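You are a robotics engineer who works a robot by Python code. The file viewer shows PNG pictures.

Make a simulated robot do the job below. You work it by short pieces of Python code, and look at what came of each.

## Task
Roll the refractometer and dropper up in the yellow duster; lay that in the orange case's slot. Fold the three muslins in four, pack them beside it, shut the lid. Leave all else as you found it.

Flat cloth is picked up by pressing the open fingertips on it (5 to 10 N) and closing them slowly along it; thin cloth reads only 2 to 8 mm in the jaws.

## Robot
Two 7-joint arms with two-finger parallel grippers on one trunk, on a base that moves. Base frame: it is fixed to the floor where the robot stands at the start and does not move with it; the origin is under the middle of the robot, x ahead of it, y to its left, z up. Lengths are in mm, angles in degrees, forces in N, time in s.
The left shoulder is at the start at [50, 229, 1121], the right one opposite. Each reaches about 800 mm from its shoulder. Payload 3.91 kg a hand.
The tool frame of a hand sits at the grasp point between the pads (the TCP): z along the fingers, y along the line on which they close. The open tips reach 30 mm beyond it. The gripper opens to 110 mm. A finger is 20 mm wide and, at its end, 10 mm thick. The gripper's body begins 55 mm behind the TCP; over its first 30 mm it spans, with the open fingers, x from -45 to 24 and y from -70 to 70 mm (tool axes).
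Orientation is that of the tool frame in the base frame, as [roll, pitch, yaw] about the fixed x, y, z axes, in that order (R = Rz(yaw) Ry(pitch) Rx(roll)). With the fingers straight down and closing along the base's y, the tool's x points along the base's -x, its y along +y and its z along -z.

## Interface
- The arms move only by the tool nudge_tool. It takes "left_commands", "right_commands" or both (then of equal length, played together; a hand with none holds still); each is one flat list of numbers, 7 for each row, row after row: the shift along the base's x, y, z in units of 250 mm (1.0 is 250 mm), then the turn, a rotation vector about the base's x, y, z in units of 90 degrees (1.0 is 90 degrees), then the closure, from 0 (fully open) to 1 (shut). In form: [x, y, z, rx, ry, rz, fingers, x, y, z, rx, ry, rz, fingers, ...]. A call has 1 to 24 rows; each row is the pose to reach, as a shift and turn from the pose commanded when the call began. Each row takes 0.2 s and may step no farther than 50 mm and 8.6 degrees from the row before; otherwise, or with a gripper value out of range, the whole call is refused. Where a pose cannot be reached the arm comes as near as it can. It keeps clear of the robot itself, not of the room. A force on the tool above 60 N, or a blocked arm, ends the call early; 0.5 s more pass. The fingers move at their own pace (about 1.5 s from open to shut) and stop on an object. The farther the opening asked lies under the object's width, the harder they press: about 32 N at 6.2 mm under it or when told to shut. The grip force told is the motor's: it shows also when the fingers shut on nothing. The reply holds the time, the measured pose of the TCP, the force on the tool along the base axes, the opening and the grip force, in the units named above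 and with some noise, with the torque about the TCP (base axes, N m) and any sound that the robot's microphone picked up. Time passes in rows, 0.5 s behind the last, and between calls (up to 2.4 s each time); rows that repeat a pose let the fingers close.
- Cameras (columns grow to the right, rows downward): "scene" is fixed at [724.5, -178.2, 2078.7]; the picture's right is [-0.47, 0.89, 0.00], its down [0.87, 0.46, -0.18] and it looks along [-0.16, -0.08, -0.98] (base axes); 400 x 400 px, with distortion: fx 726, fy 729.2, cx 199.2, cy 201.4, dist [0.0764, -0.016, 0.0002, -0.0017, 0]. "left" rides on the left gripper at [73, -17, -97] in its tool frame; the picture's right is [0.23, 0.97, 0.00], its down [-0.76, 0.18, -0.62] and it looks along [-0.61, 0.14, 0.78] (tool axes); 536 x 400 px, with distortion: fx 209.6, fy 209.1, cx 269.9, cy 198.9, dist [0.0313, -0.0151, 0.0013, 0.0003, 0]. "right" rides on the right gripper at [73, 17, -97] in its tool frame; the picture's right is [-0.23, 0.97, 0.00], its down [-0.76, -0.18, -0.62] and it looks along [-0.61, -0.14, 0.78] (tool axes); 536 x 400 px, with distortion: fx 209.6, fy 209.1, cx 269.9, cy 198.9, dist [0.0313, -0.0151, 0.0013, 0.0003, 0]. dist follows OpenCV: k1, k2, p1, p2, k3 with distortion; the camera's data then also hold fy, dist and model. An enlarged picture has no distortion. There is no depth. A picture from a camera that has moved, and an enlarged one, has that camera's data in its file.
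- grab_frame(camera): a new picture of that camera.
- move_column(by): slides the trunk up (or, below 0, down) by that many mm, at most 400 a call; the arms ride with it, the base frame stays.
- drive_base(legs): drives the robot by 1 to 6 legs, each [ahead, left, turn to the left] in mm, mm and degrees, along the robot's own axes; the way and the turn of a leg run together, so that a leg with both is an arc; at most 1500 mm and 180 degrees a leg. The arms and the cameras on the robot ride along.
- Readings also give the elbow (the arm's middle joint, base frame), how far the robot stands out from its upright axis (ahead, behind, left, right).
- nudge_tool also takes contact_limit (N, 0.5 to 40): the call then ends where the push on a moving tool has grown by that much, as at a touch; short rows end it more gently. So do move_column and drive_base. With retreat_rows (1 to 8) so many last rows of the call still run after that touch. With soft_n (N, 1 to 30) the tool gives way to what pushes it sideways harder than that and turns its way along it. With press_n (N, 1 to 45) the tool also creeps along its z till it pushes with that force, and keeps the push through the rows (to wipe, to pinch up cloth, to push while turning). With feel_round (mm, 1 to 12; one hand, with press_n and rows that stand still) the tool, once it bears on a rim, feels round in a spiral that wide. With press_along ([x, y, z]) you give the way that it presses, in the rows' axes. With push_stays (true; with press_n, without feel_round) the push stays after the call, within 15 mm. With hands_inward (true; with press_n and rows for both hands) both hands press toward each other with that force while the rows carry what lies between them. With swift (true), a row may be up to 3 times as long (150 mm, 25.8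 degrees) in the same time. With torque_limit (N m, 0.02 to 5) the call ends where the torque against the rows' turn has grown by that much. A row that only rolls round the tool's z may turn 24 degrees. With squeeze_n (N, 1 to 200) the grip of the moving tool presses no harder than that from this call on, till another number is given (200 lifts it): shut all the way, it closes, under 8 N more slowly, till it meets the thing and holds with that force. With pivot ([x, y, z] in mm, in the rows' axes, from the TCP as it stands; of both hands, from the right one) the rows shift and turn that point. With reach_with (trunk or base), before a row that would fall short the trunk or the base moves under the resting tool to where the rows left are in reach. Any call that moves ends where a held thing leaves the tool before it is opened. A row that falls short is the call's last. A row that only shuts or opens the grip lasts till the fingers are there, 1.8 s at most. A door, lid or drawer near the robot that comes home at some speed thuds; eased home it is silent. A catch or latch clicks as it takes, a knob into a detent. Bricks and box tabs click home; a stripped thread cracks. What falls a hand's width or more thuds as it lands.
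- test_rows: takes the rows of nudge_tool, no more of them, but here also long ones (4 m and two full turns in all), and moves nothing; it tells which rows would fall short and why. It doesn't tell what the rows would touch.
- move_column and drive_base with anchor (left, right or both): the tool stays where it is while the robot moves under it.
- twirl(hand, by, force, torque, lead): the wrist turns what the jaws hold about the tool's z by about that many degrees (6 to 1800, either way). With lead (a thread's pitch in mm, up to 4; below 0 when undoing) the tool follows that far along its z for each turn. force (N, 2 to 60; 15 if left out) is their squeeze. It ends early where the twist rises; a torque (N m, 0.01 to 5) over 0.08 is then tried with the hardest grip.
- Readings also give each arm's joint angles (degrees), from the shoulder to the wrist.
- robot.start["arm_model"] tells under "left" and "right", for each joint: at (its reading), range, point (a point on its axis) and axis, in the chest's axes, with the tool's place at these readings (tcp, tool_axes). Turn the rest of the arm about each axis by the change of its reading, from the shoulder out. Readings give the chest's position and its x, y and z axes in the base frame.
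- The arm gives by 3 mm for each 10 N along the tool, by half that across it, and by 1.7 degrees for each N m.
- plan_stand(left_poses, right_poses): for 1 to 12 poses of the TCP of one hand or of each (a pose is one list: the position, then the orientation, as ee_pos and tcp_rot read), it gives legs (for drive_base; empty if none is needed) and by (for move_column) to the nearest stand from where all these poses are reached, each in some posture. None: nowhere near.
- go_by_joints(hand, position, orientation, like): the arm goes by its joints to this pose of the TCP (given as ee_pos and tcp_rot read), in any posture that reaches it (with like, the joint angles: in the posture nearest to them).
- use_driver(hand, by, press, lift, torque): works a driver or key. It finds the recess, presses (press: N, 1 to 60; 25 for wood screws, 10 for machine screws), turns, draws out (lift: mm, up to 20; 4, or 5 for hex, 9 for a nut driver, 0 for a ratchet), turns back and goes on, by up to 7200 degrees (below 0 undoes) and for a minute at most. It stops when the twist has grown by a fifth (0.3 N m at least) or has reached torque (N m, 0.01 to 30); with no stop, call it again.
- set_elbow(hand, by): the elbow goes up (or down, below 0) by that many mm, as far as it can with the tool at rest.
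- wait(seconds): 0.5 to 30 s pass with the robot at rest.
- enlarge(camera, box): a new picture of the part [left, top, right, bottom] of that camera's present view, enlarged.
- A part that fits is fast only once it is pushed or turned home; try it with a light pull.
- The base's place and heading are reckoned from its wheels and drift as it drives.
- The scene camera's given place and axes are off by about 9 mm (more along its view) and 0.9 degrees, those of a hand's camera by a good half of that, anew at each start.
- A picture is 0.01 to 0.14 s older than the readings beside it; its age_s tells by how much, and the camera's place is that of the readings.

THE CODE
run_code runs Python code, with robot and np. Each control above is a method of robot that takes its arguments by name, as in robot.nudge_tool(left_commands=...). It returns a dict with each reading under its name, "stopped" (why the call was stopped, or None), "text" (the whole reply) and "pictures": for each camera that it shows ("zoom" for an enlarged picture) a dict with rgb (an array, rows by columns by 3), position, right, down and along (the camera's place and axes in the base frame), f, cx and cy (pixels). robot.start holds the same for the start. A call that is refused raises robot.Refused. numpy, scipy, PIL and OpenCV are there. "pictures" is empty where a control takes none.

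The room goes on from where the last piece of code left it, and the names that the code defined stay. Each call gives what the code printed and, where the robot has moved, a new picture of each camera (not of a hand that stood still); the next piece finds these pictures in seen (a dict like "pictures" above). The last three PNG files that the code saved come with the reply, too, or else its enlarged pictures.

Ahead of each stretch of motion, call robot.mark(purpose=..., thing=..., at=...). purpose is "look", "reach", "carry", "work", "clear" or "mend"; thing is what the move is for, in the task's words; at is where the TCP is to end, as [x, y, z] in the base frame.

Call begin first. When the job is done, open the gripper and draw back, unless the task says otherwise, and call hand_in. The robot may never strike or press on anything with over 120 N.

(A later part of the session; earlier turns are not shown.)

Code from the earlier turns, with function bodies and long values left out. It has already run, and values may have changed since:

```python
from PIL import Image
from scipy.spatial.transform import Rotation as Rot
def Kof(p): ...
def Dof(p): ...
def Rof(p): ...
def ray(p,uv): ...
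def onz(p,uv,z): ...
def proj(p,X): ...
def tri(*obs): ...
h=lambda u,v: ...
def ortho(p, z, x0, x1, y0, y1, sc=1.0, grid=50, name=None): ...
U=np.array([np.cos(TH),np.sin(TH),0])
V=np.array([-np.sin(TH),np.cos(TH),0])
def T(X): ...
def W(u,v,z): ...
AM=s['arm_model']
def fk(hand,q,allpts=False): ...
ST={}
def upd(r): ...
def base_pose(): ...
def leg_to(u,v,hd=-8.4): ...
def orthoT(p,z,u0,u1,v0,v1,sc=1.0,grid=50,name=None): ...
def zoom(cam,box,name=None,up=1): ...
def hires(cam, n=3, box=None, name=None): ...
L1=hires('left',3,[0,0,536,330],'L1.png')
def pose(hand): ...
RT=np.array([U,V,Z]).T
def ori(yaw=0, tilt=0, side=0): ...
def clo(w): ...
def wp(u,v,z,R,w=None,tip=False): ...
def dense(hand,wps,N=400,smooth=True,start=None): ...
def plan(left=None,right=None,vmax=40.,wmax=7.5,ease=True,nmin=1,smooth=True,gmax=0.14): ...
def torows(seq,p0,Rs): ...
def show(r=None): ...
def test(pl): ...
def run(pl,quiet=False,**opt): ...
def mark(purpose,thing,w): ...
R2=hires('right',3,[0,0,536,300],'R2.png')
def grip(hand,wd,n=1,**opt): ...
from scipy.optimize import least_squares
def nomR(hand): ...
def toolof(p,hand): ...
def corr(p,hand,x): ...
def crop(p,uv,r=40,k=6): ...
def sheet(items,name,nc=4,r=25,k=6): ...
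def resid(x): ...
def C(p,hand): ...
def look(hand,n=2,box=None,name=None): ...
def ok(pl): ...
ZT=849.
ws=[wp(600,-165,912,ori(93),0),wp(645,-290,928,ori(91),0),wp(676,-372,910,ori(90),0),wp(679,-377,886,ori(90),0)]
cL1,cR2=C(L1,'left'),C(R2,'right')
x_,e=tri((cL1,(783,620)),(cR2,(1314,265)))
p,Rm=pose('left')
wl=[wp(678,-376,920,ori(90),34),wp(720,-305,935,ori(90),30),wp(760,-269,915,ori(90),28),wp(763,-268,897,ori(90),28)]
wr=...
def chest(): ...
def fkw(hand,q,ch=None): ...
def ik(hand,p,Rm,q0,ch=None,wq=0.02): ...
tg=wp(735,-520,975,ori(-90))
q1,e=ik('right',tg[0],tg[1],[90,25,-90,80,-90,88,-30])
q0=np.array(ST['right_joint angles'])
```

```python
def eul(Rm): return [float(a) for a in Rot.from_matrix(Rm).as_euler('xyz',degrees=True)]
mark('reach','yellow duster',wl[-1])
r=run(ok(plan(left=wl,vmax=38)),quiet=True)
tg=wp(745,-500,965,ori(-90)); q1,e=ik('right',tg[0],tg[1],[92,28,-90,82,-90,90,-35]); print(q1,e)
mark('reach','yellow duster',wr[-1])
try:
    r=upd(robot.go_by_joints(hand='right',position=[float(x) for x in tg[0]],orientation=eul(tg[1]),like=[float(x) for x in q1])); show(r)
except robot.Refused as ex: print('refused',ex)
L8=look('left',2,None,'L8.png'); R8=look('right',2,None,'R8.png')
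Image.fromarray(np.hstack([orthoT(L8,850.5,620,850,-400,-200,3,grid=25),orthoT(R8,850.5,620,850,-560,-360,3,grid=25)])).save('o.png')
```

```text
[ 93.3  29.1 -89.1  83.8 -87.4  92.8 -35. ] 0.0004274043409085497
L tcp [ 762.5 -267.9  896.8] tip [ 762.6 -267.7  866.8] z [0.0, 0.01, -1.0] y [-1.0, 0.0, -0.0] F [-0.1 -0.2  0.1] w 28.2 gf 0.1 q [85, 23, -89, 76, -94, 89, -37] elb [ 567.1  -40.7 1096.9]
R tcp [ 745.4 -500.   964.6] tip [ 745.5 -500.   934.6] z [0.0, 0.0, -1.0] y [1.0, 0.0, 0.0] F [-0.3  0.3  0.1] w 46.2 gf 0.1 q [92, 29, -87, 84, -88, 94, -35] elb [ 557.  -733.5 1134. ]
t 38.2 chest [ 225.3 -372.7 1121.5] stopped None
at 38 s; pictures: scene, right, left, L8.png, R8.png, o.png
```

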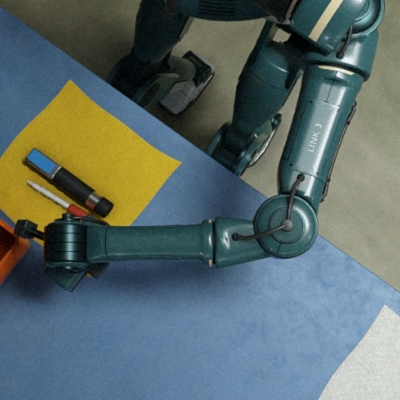

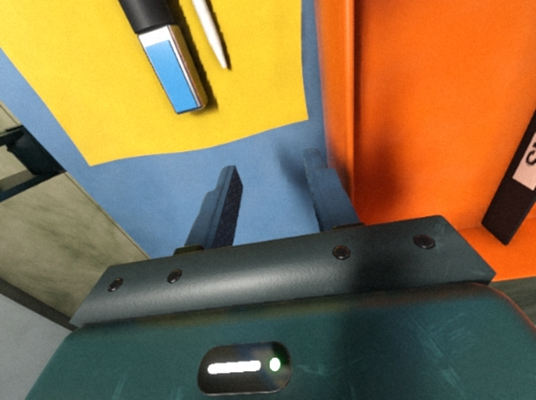

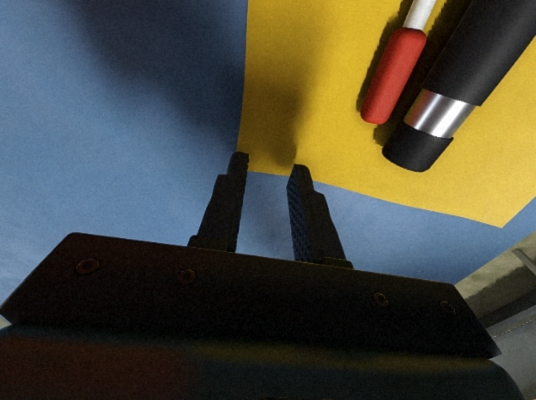

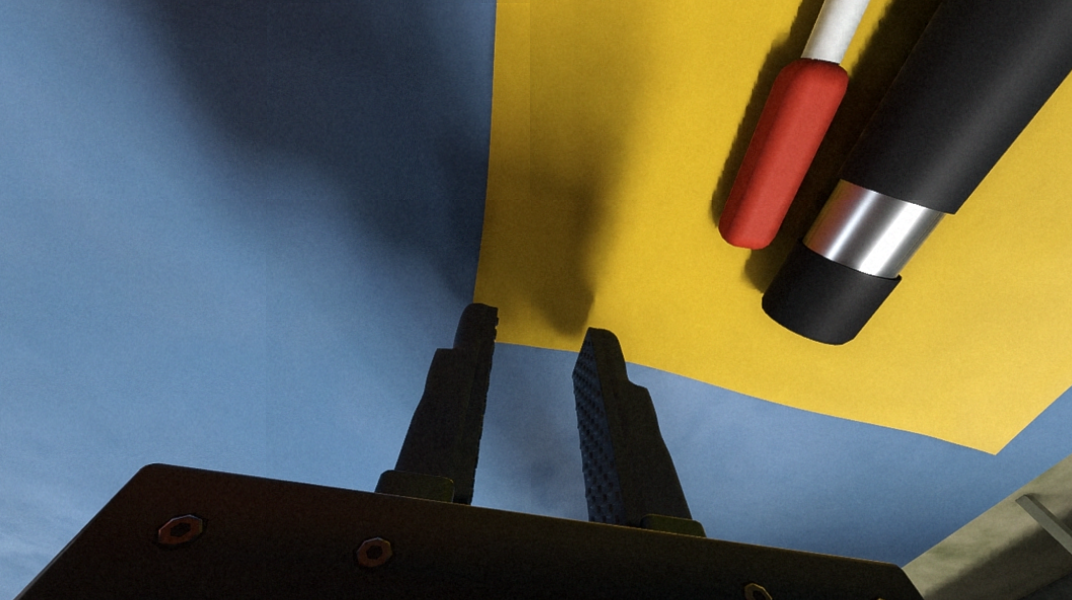

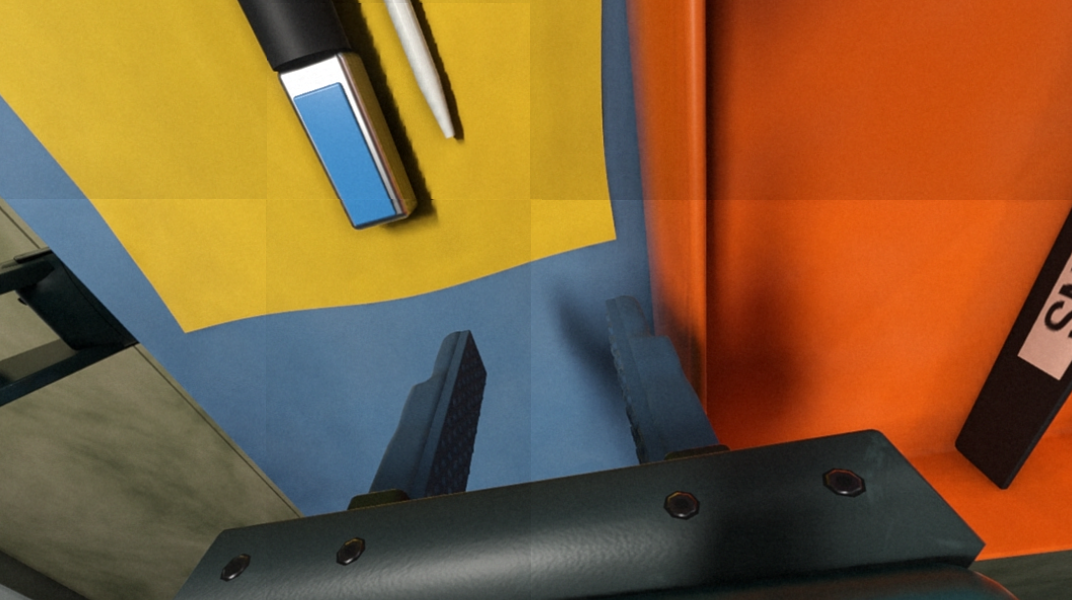

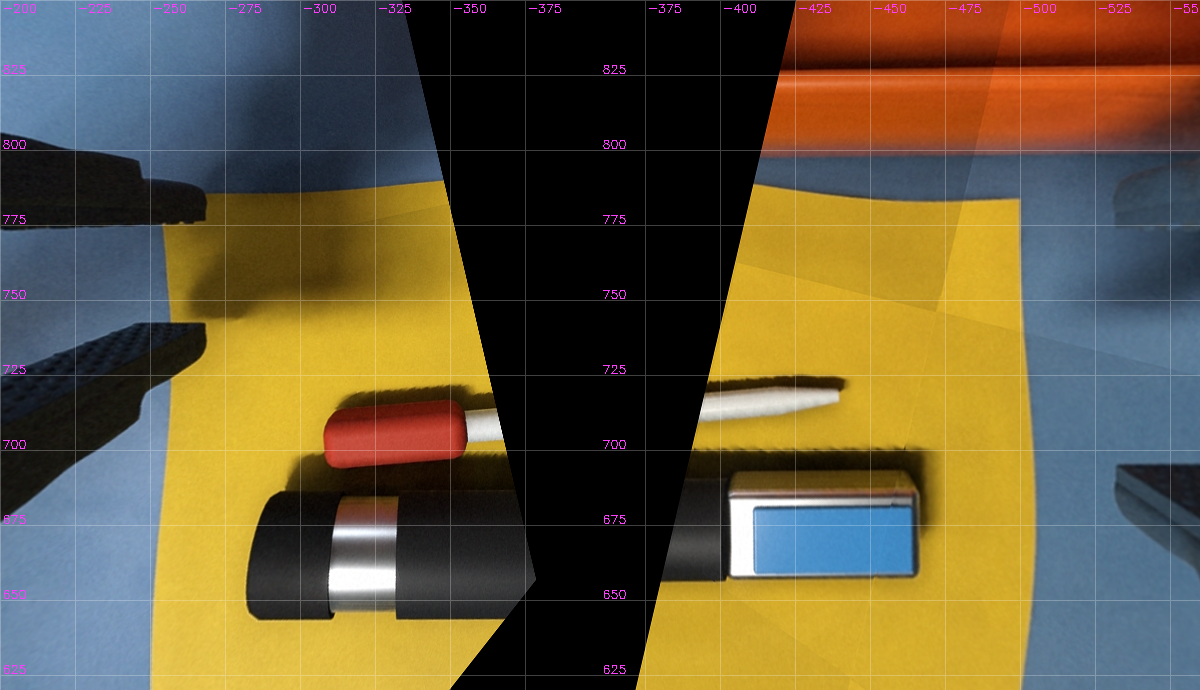

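```python
wl=[wp(763.5,-268,890,ori(90),28),wp(764,-268,884,ori(90),28)]
wr=[wp(760,-488,915,ori(-90),30),wp(763,-487,885,ori(-90),28)]
r=run(ok(plan(left=wl,right=wr,vmax=25)))
```

```text
L tcp [ 763.7 -267.8  884. ] tip [ 763.6 -267.8  854. ] z [-0.0, 0.0, -1.0] y [-1.0, 0.0, 0.0] F [-0.1 -0.2  0.2] w 28.2 gf 0.0 q [84, 22, -89, 75, -95, 87, -38] elb [ 566.2  -41.7 1091.1]
R tcp [ 762.3 -486.6  885.5] tip [ 762.3 -486.6  855.5] z [-0.0, 0.0, -1.0] y [1.0, -0.01, -0.0] F [-0.3  0.4  0.1] w 27.6 gf 0.0 q [85, 25, -91, 77, -94, 86, -37] elb [ 565.3 -712.2 1096. ]
t 39.8 chest [ 225.2 -372.7 1121.5] stopped None
left joints allow a turn about the tool's z of: [130.0, -210.0]
right joints allow a turn about the tool's z of: [210.0, -130.0]
at 40 s; pictures: scene, right, left
```

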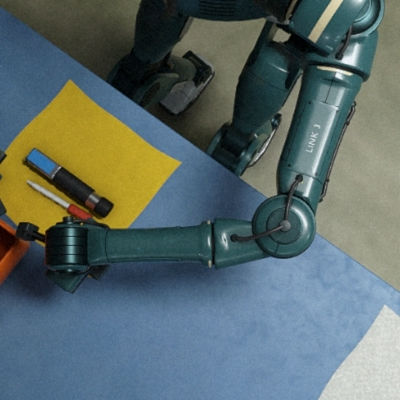

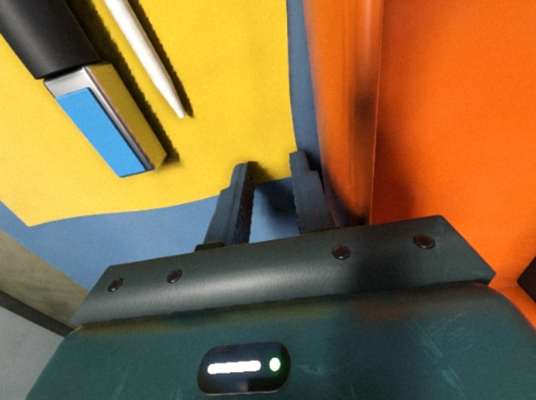

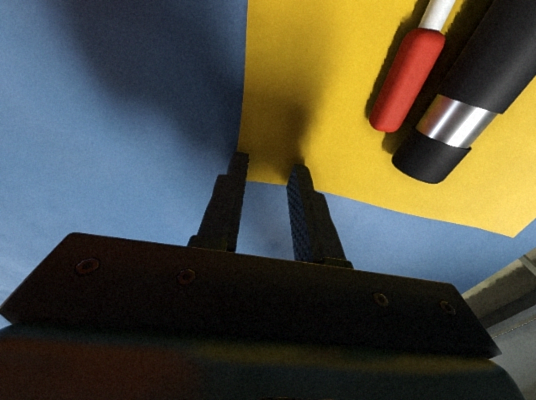

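```python
def pinch(dirs,w0,force=7,nstill=4,nclose=6,frac=1.0,wend=3,**opt):
    pl={}
    for hd,d in dirs.items():
        p,Rm=pose(hd); d=np.array(d,float)
        rows=[(p,Rm,clo(w0))]*nstill
        for i in range(1,nclose+1):
            wd=w0*(1-i/nclose); rows.append((p+d*frac*(w0-max(wd,wend))/2,Rm,clo(wd)))
        rows+=[rows[-1]]*2; pl[hd]=rows
    return run(pl,press_n=force,**opt)
mark('work','yellow duster',wp(751,-268,880,ori(90)))
r=pinch({'left':-U,'right':-U},28)
a=zoom('left',[200,100,350,212]); b=zoom('right',[195,100,345,212])
Image.fromarray(np.hstack([a['rgb'],b['rgb']])).save('a.png')
```

```text
L tcp [ 752.  -268.5  880.1] tip [ 752.1 -268.7  850.1] z [0.0, -0.01, -1.0] y [-1.0, -0.0, -0.0] F [ 0.7 -0.4  8.1] w 2.1 gf 3.7 q [83, 24, -89, 79, -96, 86, -35] elb [ 563.1  -34.  1087.8]
R tcp [ 750.7 -486.3  878.5] tip [ 750.7 -486.1  848.5] z [0.0, 0.01, -1.0] y [1.0, -0.01, 0.0] F [1.4 1.  6.3] w 1.8 gf 31.8 q [84, 26, -91, 80, -94, 85, -35] elb [ 562.1 -719.6 1092.2]
t 47.2 chest [ 224.4 -372.5 1121.4] stopped None
left_mean force: [0.85, -0.97, 6.63]
right_mean force: [1.42, 0.76, 7.13]
left joints allow a turn about the tool's z of: [130.0, -210.0]
right joints allow a turn about the tool's z of: [210.0, -130.0]
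at 47 s; pictures: scene, right, left, a.png
```

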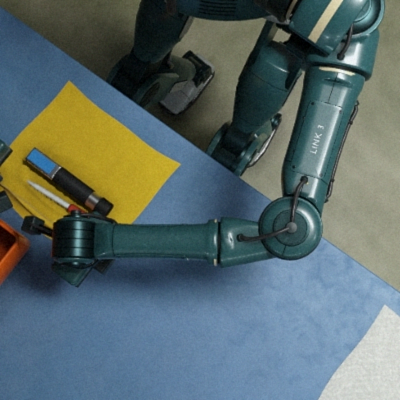

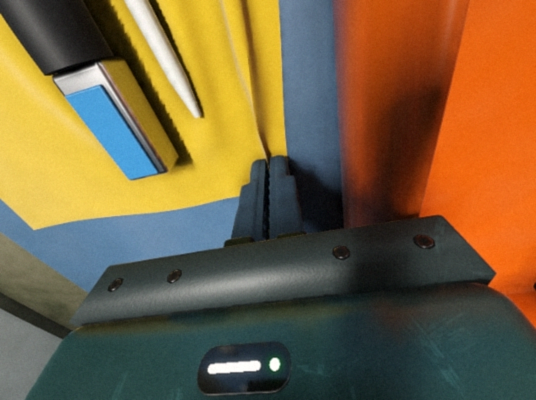

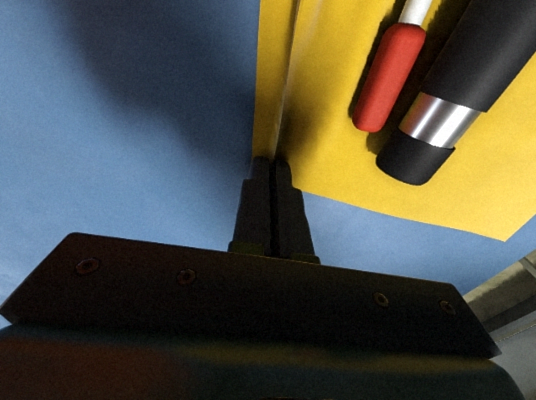

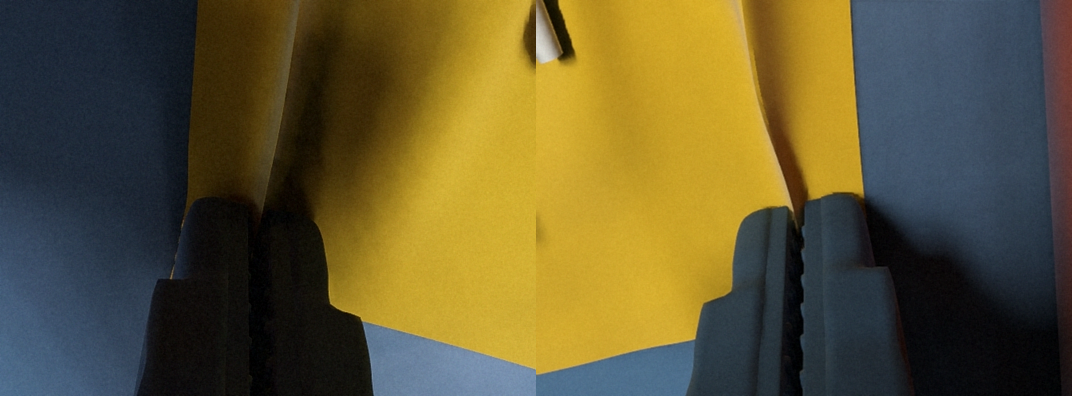

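```python
path=[(746,12,3),(726,35,15),(700,43,30),(680,38,42),(671,33,45)]
wl=[wp(u,-269,ZT+z,ori(90,t),0,tip=True) for u,z,t in path]
wr=[wp(u-1,-486,ZT-1+z,ori(-90,t),0,tip=True) for u,z,t in path]
pl=plan(left=wl,right=wr,vmax=20,wmax=5)
for k in pl: pl[k]=[(*pose(k),1.0)]+pl[k]
r=run(ok(pl))
L9=look('left',2,None,'L9.png'); R9=look('right',2,None,'R9.png'); S3=hires('scene',4,[0,60,190,290],'S3.png')
```

```text
L tcp [ 649.4 -268.5  899. ] tip [ 670.6 -268.4  877.8] z [0.71, 0.0, -0.71] y [-0.71, 0.0, -0.71] F [ 2.5 -3.1 -1.2] w 2.1 gf 3.6 q [81, 37, -101, 132, -151, 90, 10] elb [ 529.6   27.7 1078.2]
R tcp [ 648.1 -486.6  898.6] tip [ 669.2 -486.9  877.3] z [0.7, -0.01, -0.71] y [0.71, 0.0, 0.7] F [ 0.4  0.8 -0.7] w 1.8 gf 31.8 q [82, 39, -102, 133, -151, 89, 10] elb [ 525.8 -781.8 1082.8]
t 50.1 chest [ 225.2 -372.7 1121.6] stopped None
left joints allow a turn about the tool's z of: [220.0, -180.0]
right joints allow a turn about the tool's z of: [180.0, -220.0]
at 52 s; pictures: scene, right, left, L9.png, R9.png, S3.png
```

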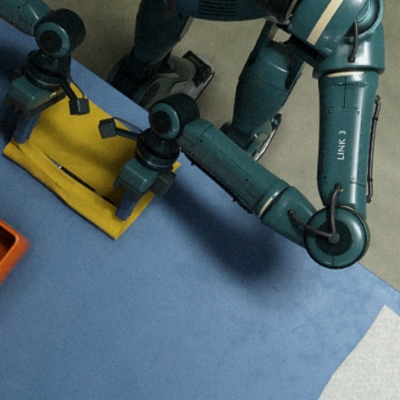

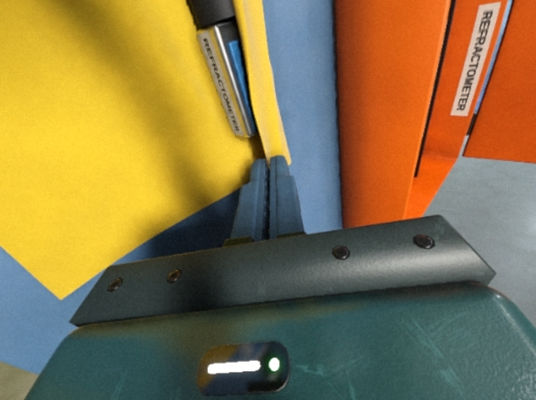

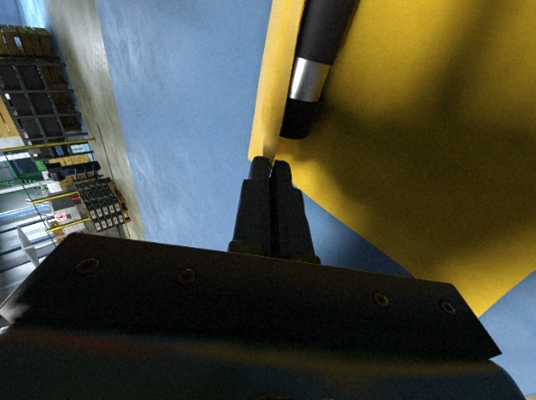

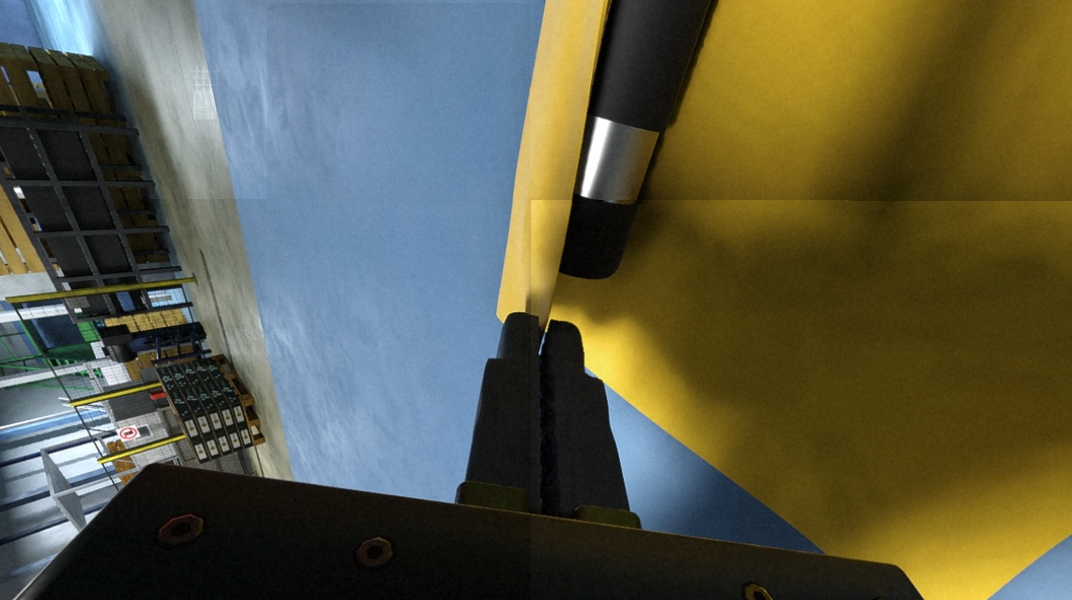

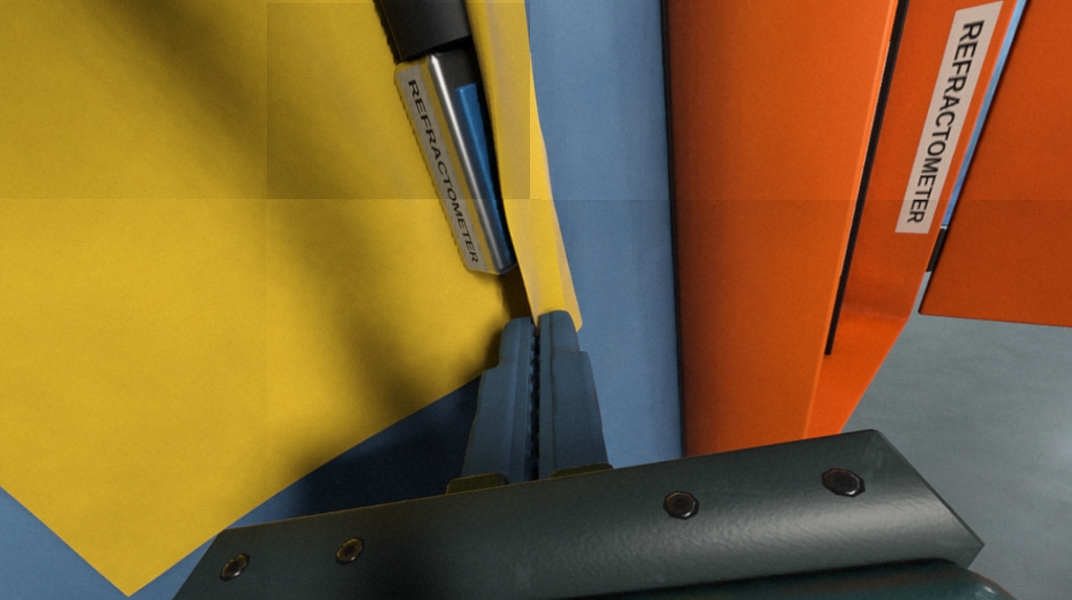

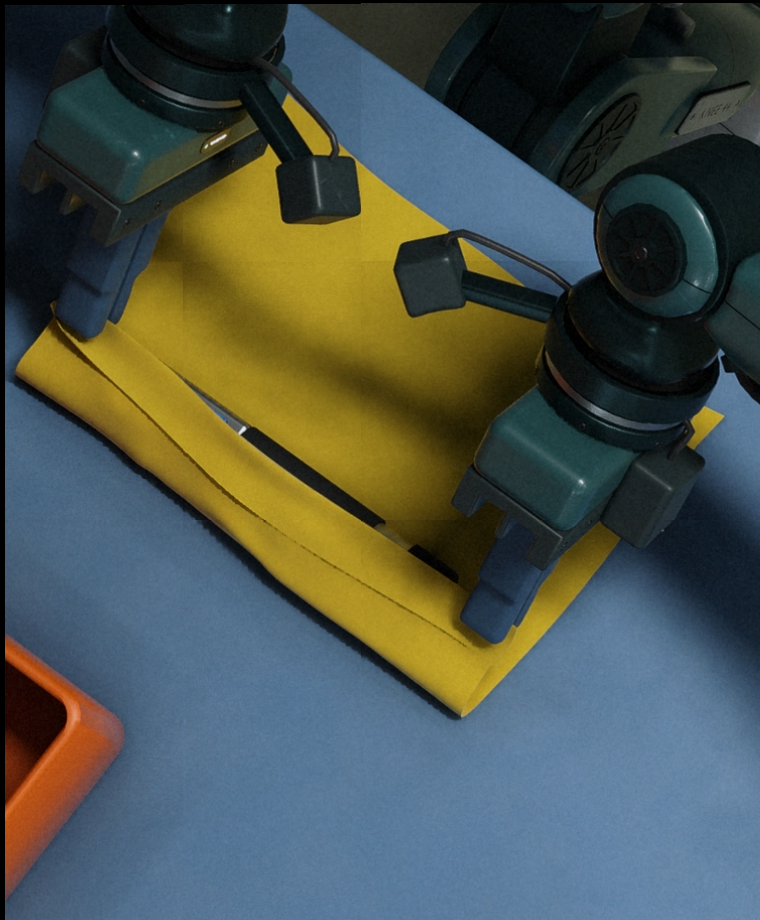

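```python
def CS(p,du=8,dv=17):
    q=dict(p); q['position']=np.array(p['position'])+U*du+V*dv; return q
orthoT(CS(S3),868,500,820,-560,-200,3,grid=25,name='o.png');
```

```text
at 52 s; pictures: o.png
```

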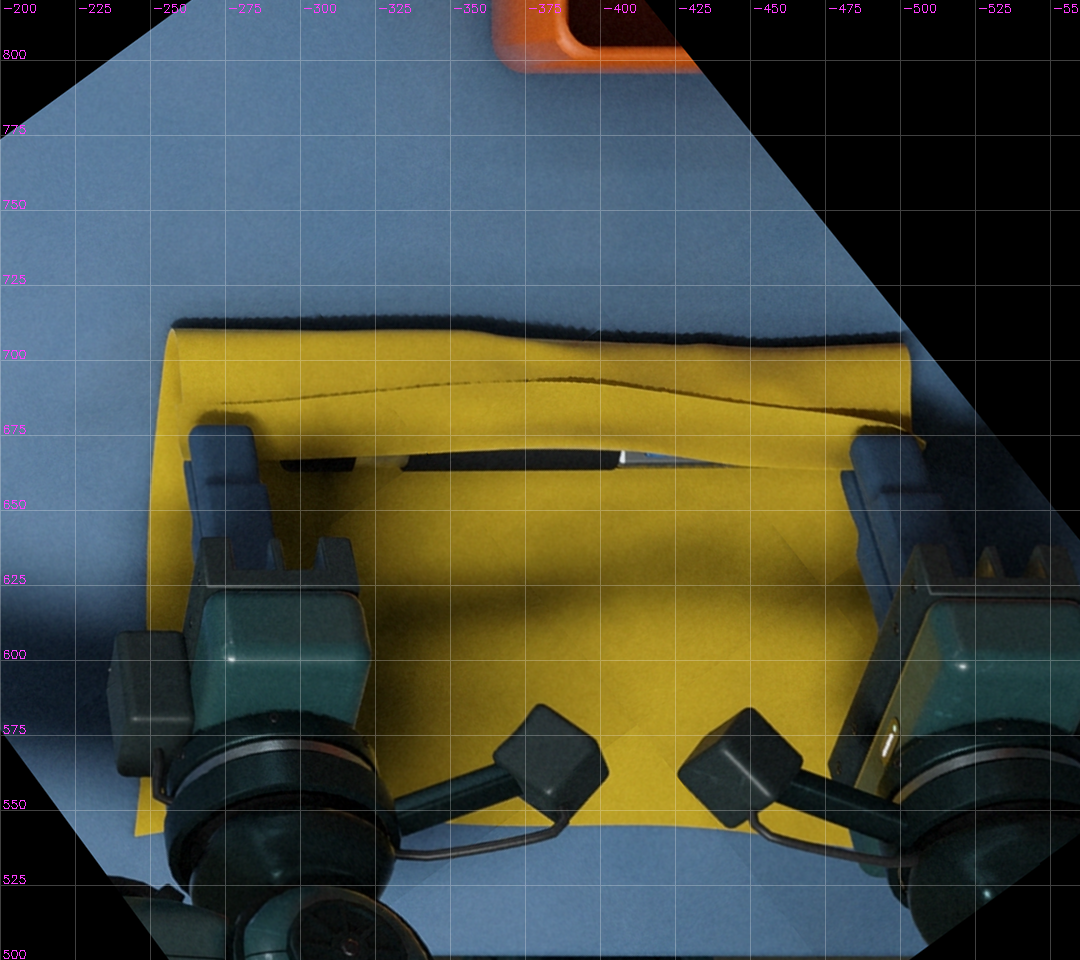

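```python
path=[(657,27,45),(646,19,45)]
wl=[wp(u,-269.5,ZT+z,ori(90,t),0,tip=True) for u,z,t in path]
wr=[wp(u-1,-486,ZT-1+z,ori(-90,t),0,tip=True) for u,z,t in path]
r=run(ok(plan(left=wl,right=wr,vmax=8)))
L9=look('left',2,None,'L9.png'); R9=look('right',2,None,'R9.png'); S3=hires('scene',4,[0,60,190,290])
orthoT(CS(S3),868,500,820,-560,-200,3,grid=25,name='o.png');
```

```text
L tcp [ 624.7 -269.5  888.9] tip [ 645.9 -269.5  867.7] z [0.71, 0.0, -0.71] y [-0.71, 0.0, -0.71] F [ 2.5 -3.4 -0.5] w 2.1 gf 3.6 q [79, 36, -103, 135, -154, 93, 13] elb [ 530.    24.8 1067.8]
R tcp [ 623.4 -485.7  887.9] tip [ 644.7 -485.8  866.7] z [0.71, -0.0, -0.71] y [0.71, -0.0, 0.71] F [ 0.9  1.2 -0.8] w 1.8 gf 31.8 q [80, 39, -105, 137, -155, 91, 14] elb [ 526.5 -779.5 1075.2]
t 53.7 chest [ 225.2 -372.6 1123. ] stopped None
left joints allow a turn about the tool's z of: [230.0, -180.0]
right joints allow a turn about the tool's z of: [170.0, -230.0]
at 57 s; pictures: scene, right, left, L9.png, R9.png, o.png
```

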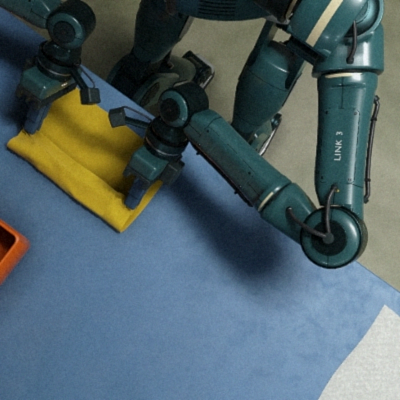

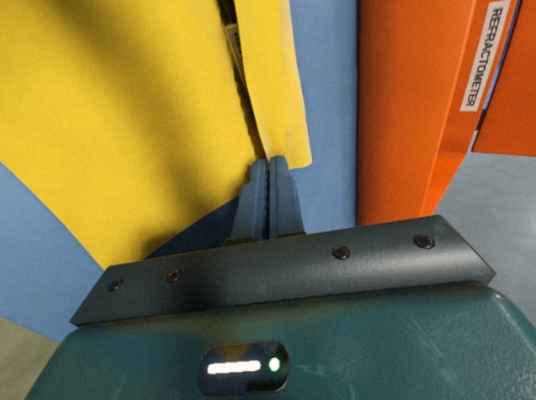

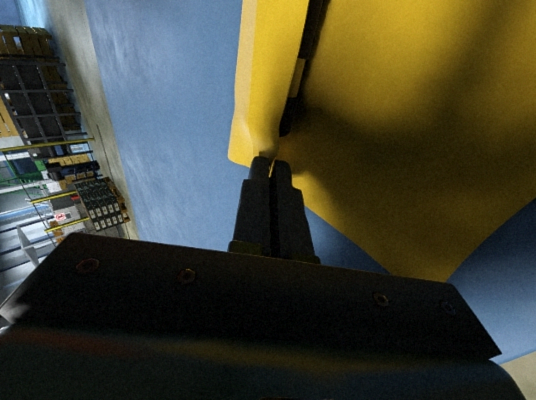

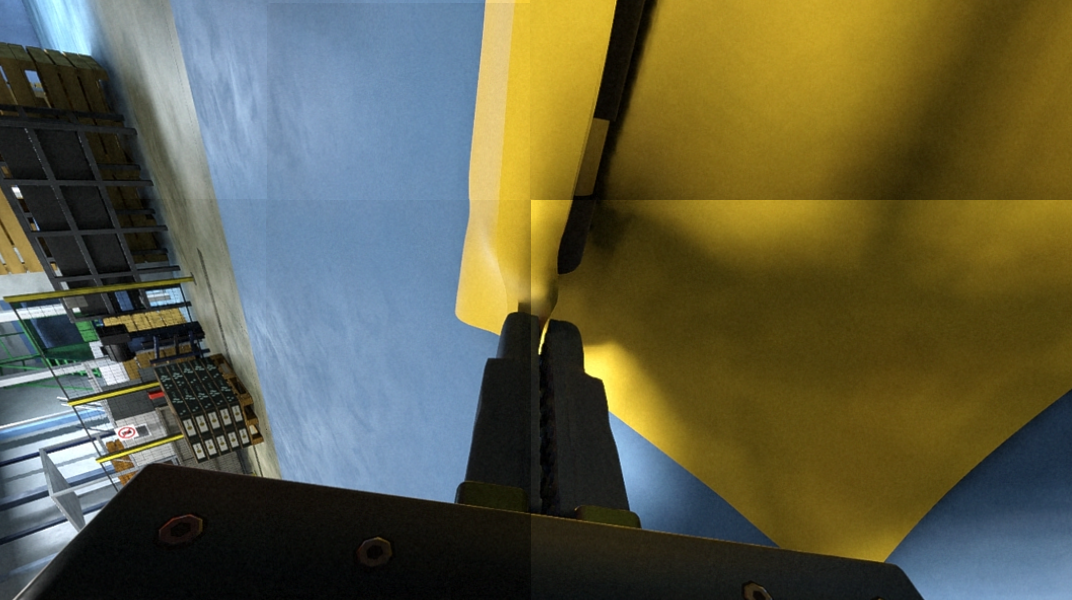

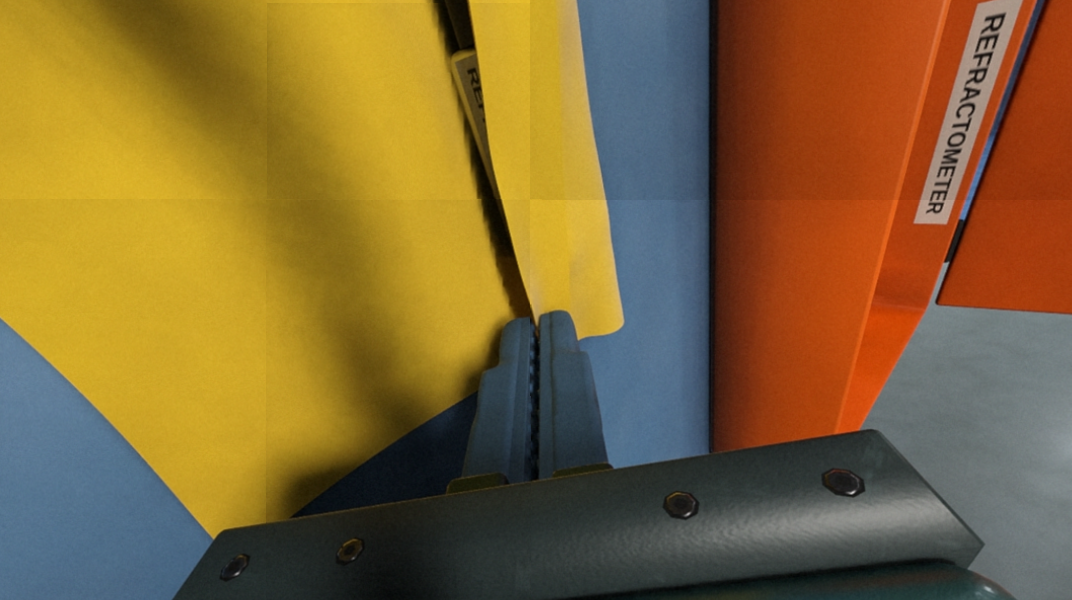

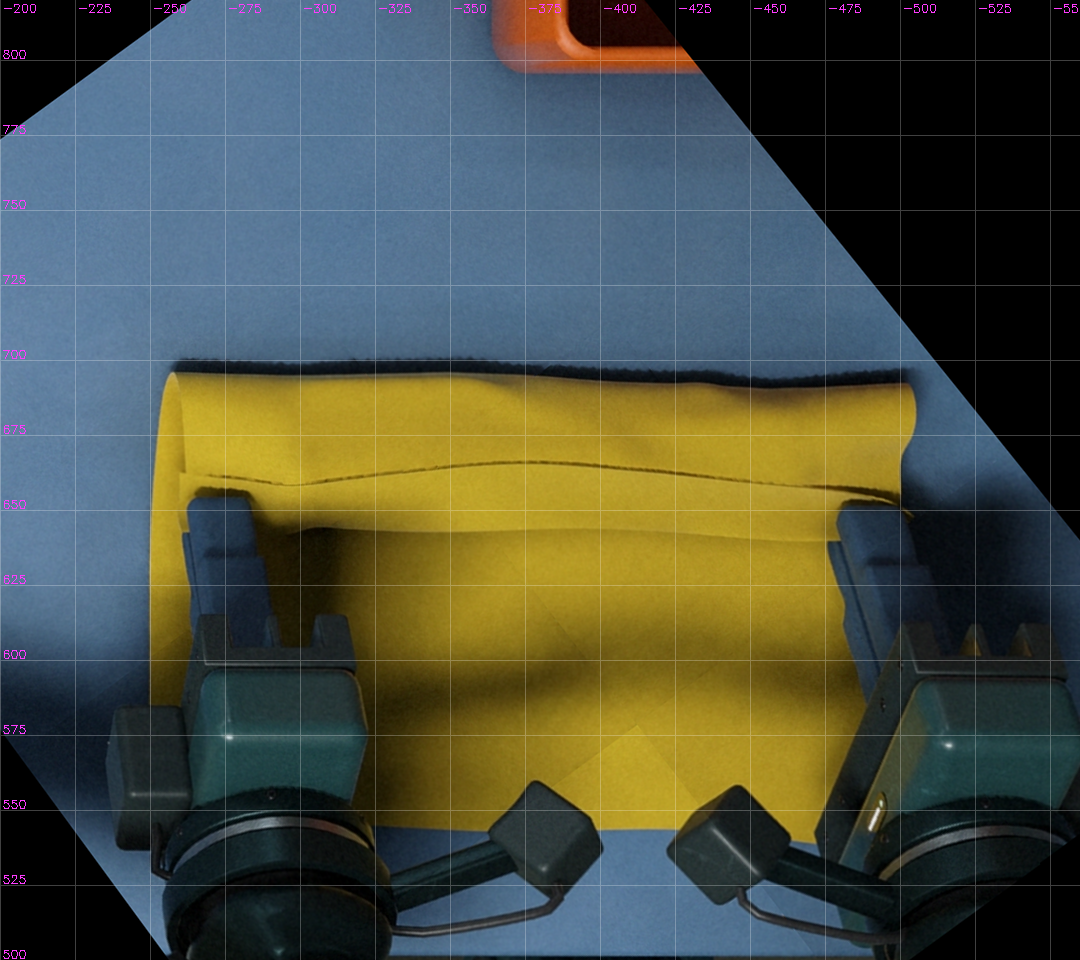

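```python
mark('clear','yellow duster',wp(600,-268,920,ori(90)))
pl={}
for hd in('left','right'):
    p,Rm=pose(hd); pl[hd]=[(p,Rm,clo(7)),(p,Rm,clo(13))]
r=run(pl,quiet=True)
wl=[wp(628,-268,ZT+30,ori(90,44),16,tip=True),wp(585,-264,ZT+42,ori(90,20),20,tip=True),wp(556,-261,ZT+20,ori(90,0),20,tip=True)]
wr=[wp(627,-486,ZT+29,ori(-90,44),16,tip=True),wp(582,-483,ZT+42,ori(-90,20),20,tip=True),wp(551,-480,ZT+20,ori(-90,0),20,tip=True)]
mark('reach','yellow duster',wl[-1])
r=run(ok(plan(left=wl,right=wr,vmax=30)))
L9=look('left',2,None,'L9.png'); R9=look('right',2,None,'R9.png'); S3=hires('scene',4,[0,60,190,290])
o1=orthoT(CS(S3),868,500,750,-560,-200,3,grid=25)
o2=np.hstack([orthoT(L9,850.5,480,640,-380,-200,3,grid=25),orthoT(R9,849,480,640,-560,-380,3,grid=25)])
Image.fromarray(np.vstack([o1,o2])).save('o.png')
```

```text
L tcp [ 555.4 -260.8  899.3] tip [ 555.4 -260.8  869.3] z [0.0, -0.0, -1.0] y [-1.0, -0.0, -0.0] F [ 0.1 -0.1  0.2] w 20.4 gf 0.0 q [80, 39, -87, 127, -98, 92, -2] elb [ 522.9   38.9 1081. ]
R tcp [ 551.3 -480.1  899.4] tip [ 551.3 -480.1  869.4] z [0.0, 0.0, -1.0] y [1.0, 0.0, 0.0] F [-0.2  0.2  0.1] w 20.4 gf 0.0 q [81, 39, -88, 128, -98, 91, -1] elb [ 527.4 -780.3 1084.9]
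t 59.8 chest [ 225.2 -372.6 1122.7] stopped None
left joints allow a turn about the tool's z of: [170.0, -180.0]
right joints allow a turn about the tool's z of: [170.0, -170.0]
at 60 s; pictures: scene, right, left, L9.png, R9.png, o.png
```

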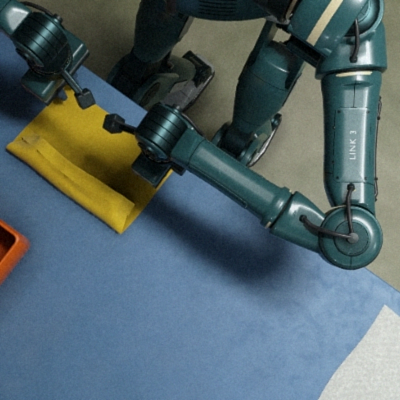

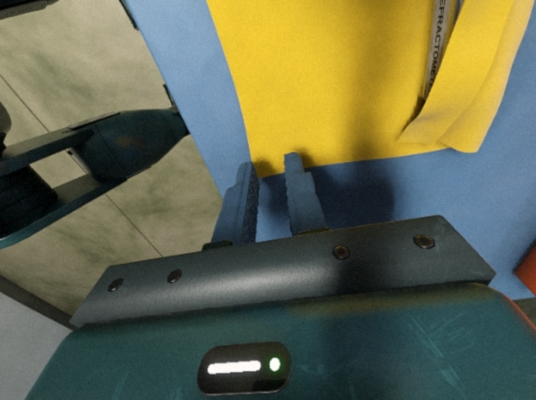

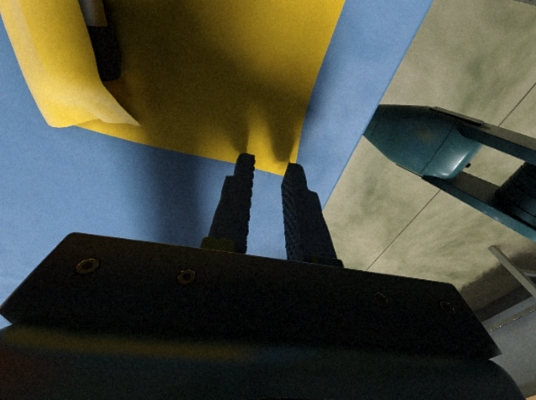

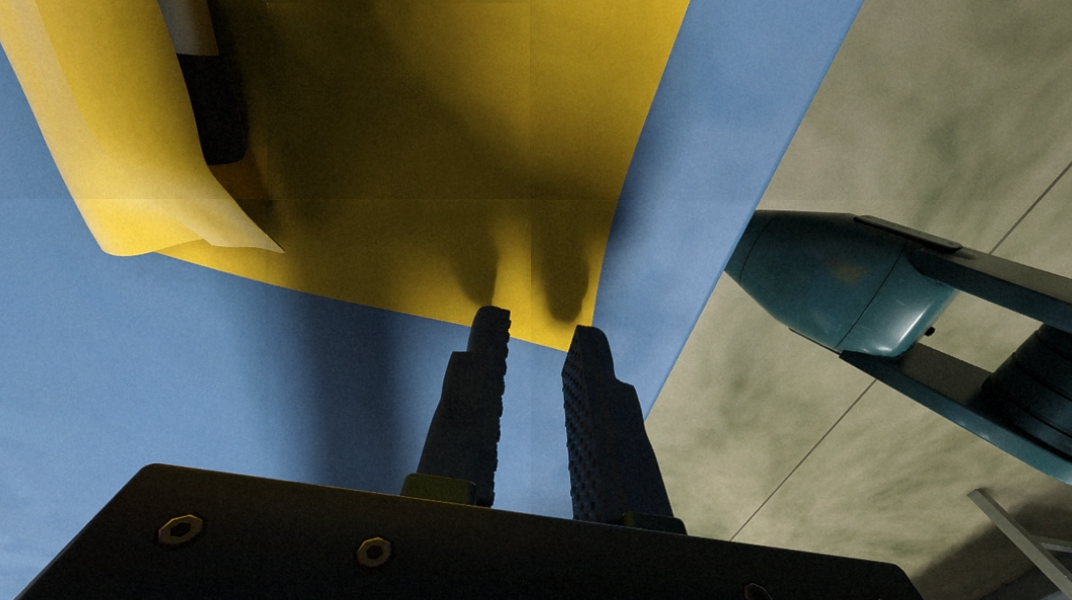

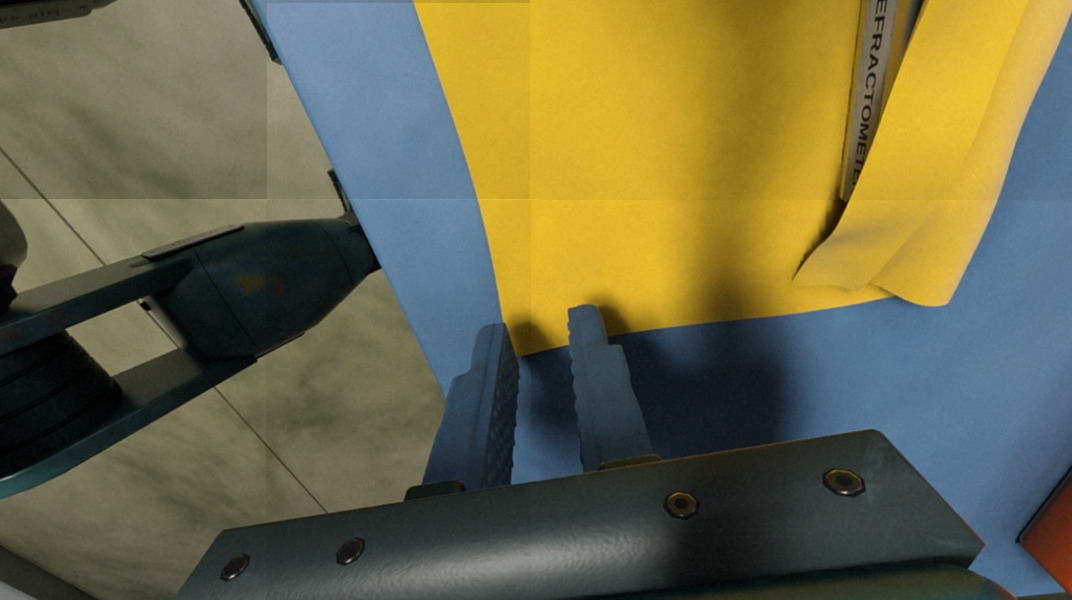

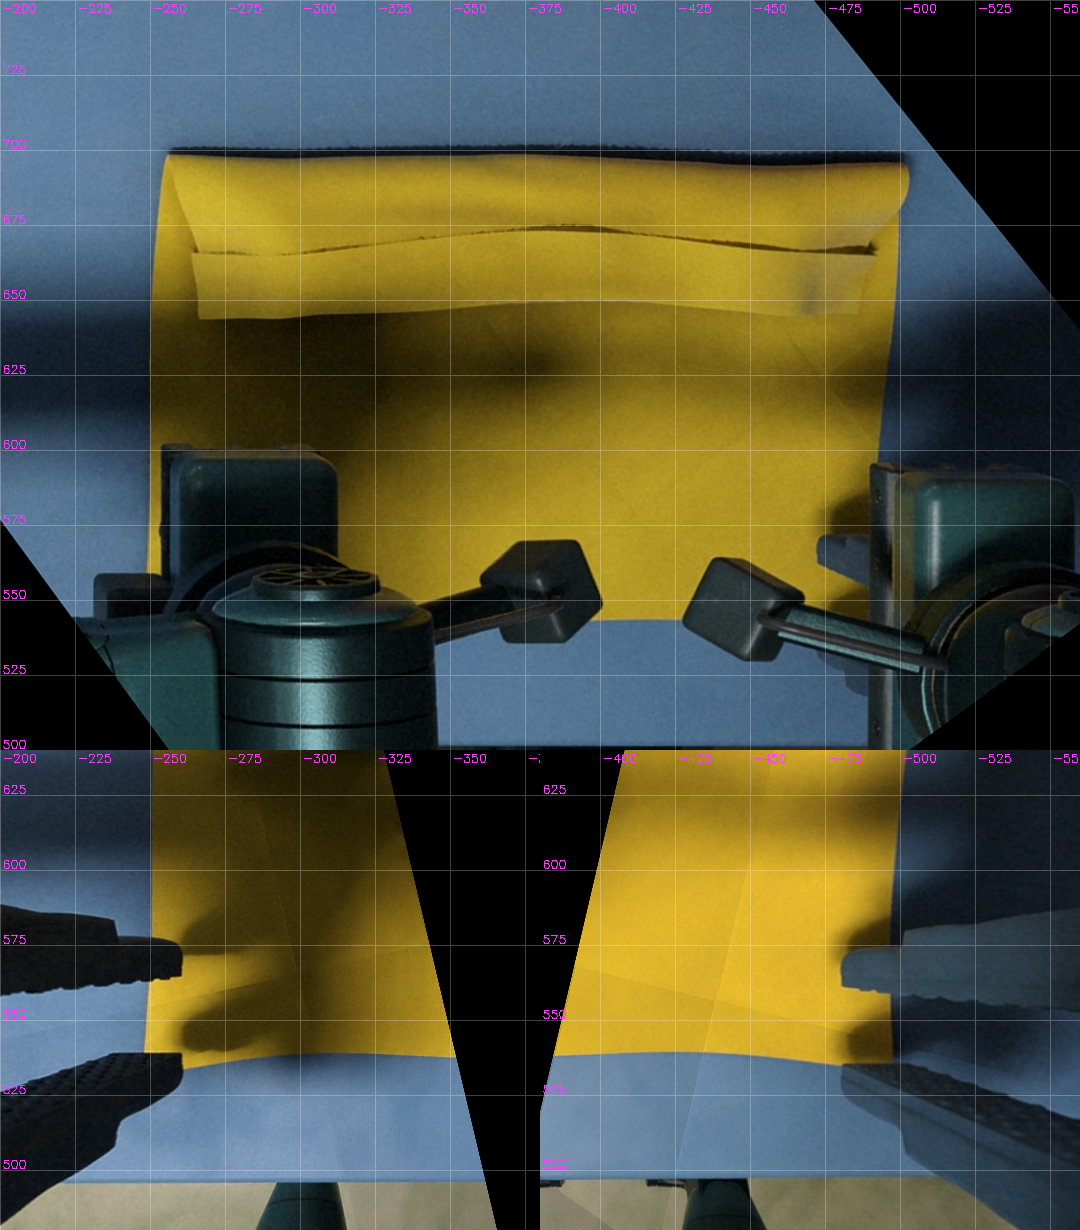

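```python
wl=[wp(547,-260,ZT+4,ori(90),18,tip=True)]
wr=[wp(549,-485,ZT+2.5,ori(-90),18,tip=True)]
r=run(ok(plan(left=wl,right=wr,vmax=10)),quiet=True)
mark('work','yellow duster',wp(555,-260,880,ori(90)))
r=pinch({'left':U,'right':U},18,nstill=2,nclose=4)
a=zoom('left',[200,100,350,212]); b=zoom('right',[195,100,345,212])
Image.fromarray(np.hstack([a['rgb'],b['rgb']])).save('a.png')
```

```text
L tcp [ 554.2 -260.3  880.6] tip [ 554.2 -260.4  850.6] z [0.0, -0.0, -1.0] y [-1.0, -0.0, -0.0] F [-0.5 -0.6  6.7] w 0.0 gf 2.1 q [78, 39, -89, 127, -101, 90, -3] elb [ 520.9   38.6 1071. ]
R tcp [ 555.9 -484.5  879.6] tip [ 556.1 -484.3  849.6] z [0.01, 0.01, -1.0] y [1.0, 0.0, 0.01] F [-1.7  1.3  6.9] w 1.8 gf 11.9 q [80, 40, -91, 127, -101, 88, -3] elb [ 523.3 -783.9 1079. ]
t 67.4 chest [ 224.5 -372.8 1123.2] stopped None
left_mean force: [-0.66, -0.41, 6.84]
right_mean force: [-1.54, 1.46, 6.88]
left joints allow a turn about the tool's z of: [170.0, -180.0]
right joints allow a turn about the tool's z of: [180.0, -170.0]
at 67 s; pictures: scene, right, left, a.png
```

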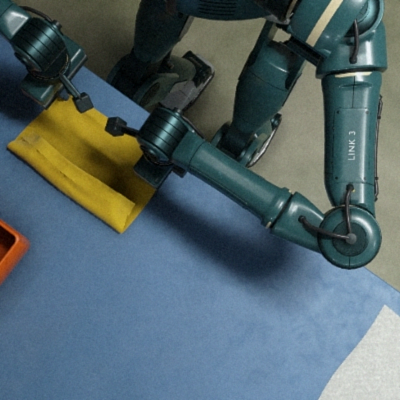

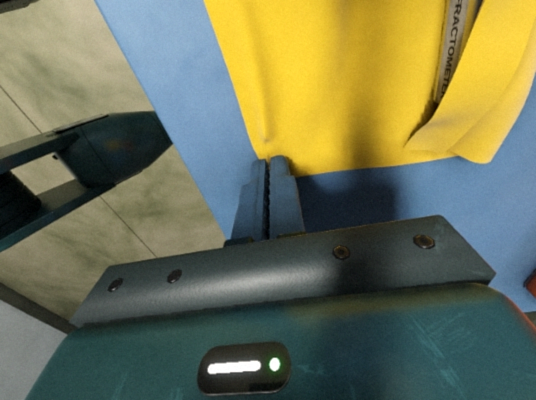

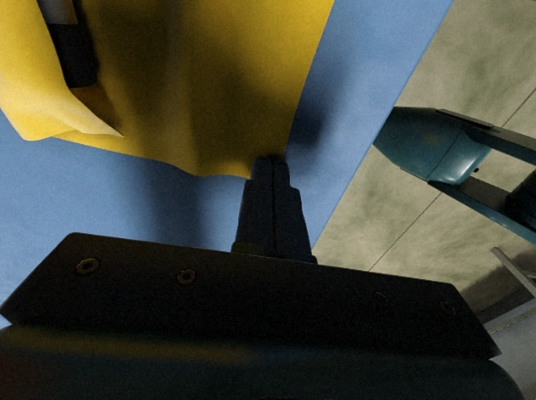

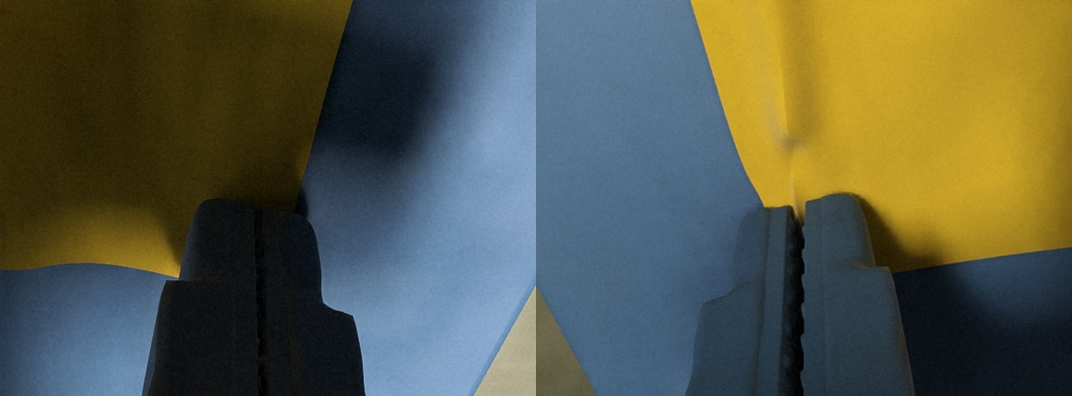

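```python
mark('mend','yellow duster',wp(562,-261,880,ori(90)))
p,Rm=pose('left')
r=run({'left':[(p+[0,0,7],Rm,clo(0)),(p+[0,0,9]+U*5,Rm,clo(14)),(p+[0,0,9]+U*8,Rm,clo(26))]})
L9=look('left',3,[130,20,400,250],'L9.png')
orthoT(L9,850.5,500,640,-340,-220,6,grid=10,name='o.png');
```

```text
L tcp [ 562.6 -260.   886.9] tip [ 562.6 -260.1  856.9] z [-0.0, -0.0, -1.0] y [-1.0, 0.0, 0.0] F [-0.2 -0.1  0. ] w 26.1 gf 0.1 q [79, 39, -88, 126, -100, 91, -4] elb [ 522.2   37.7 1075. ]
R tcp [ 556.3 -484.5  879.6] tip [ 556.4 -484.4  849.6] z [0.01, 0.0, -1.0] y [1.0, 0.0, 0.01] F [-1.6  0.9  7. ] w 1.8 gf 11.1 q [80, 40, -91, 127, -101, 88, -2] elb [ 523.2 -784.  1080. ]
t 68.3 chest [ 224.9 -372.7 1123.2] stopped None
left joints allow a turn about the tool's z of: [170.0, -180.0]
at 68 s; pictures: scene, left, L9.png, o.png
```

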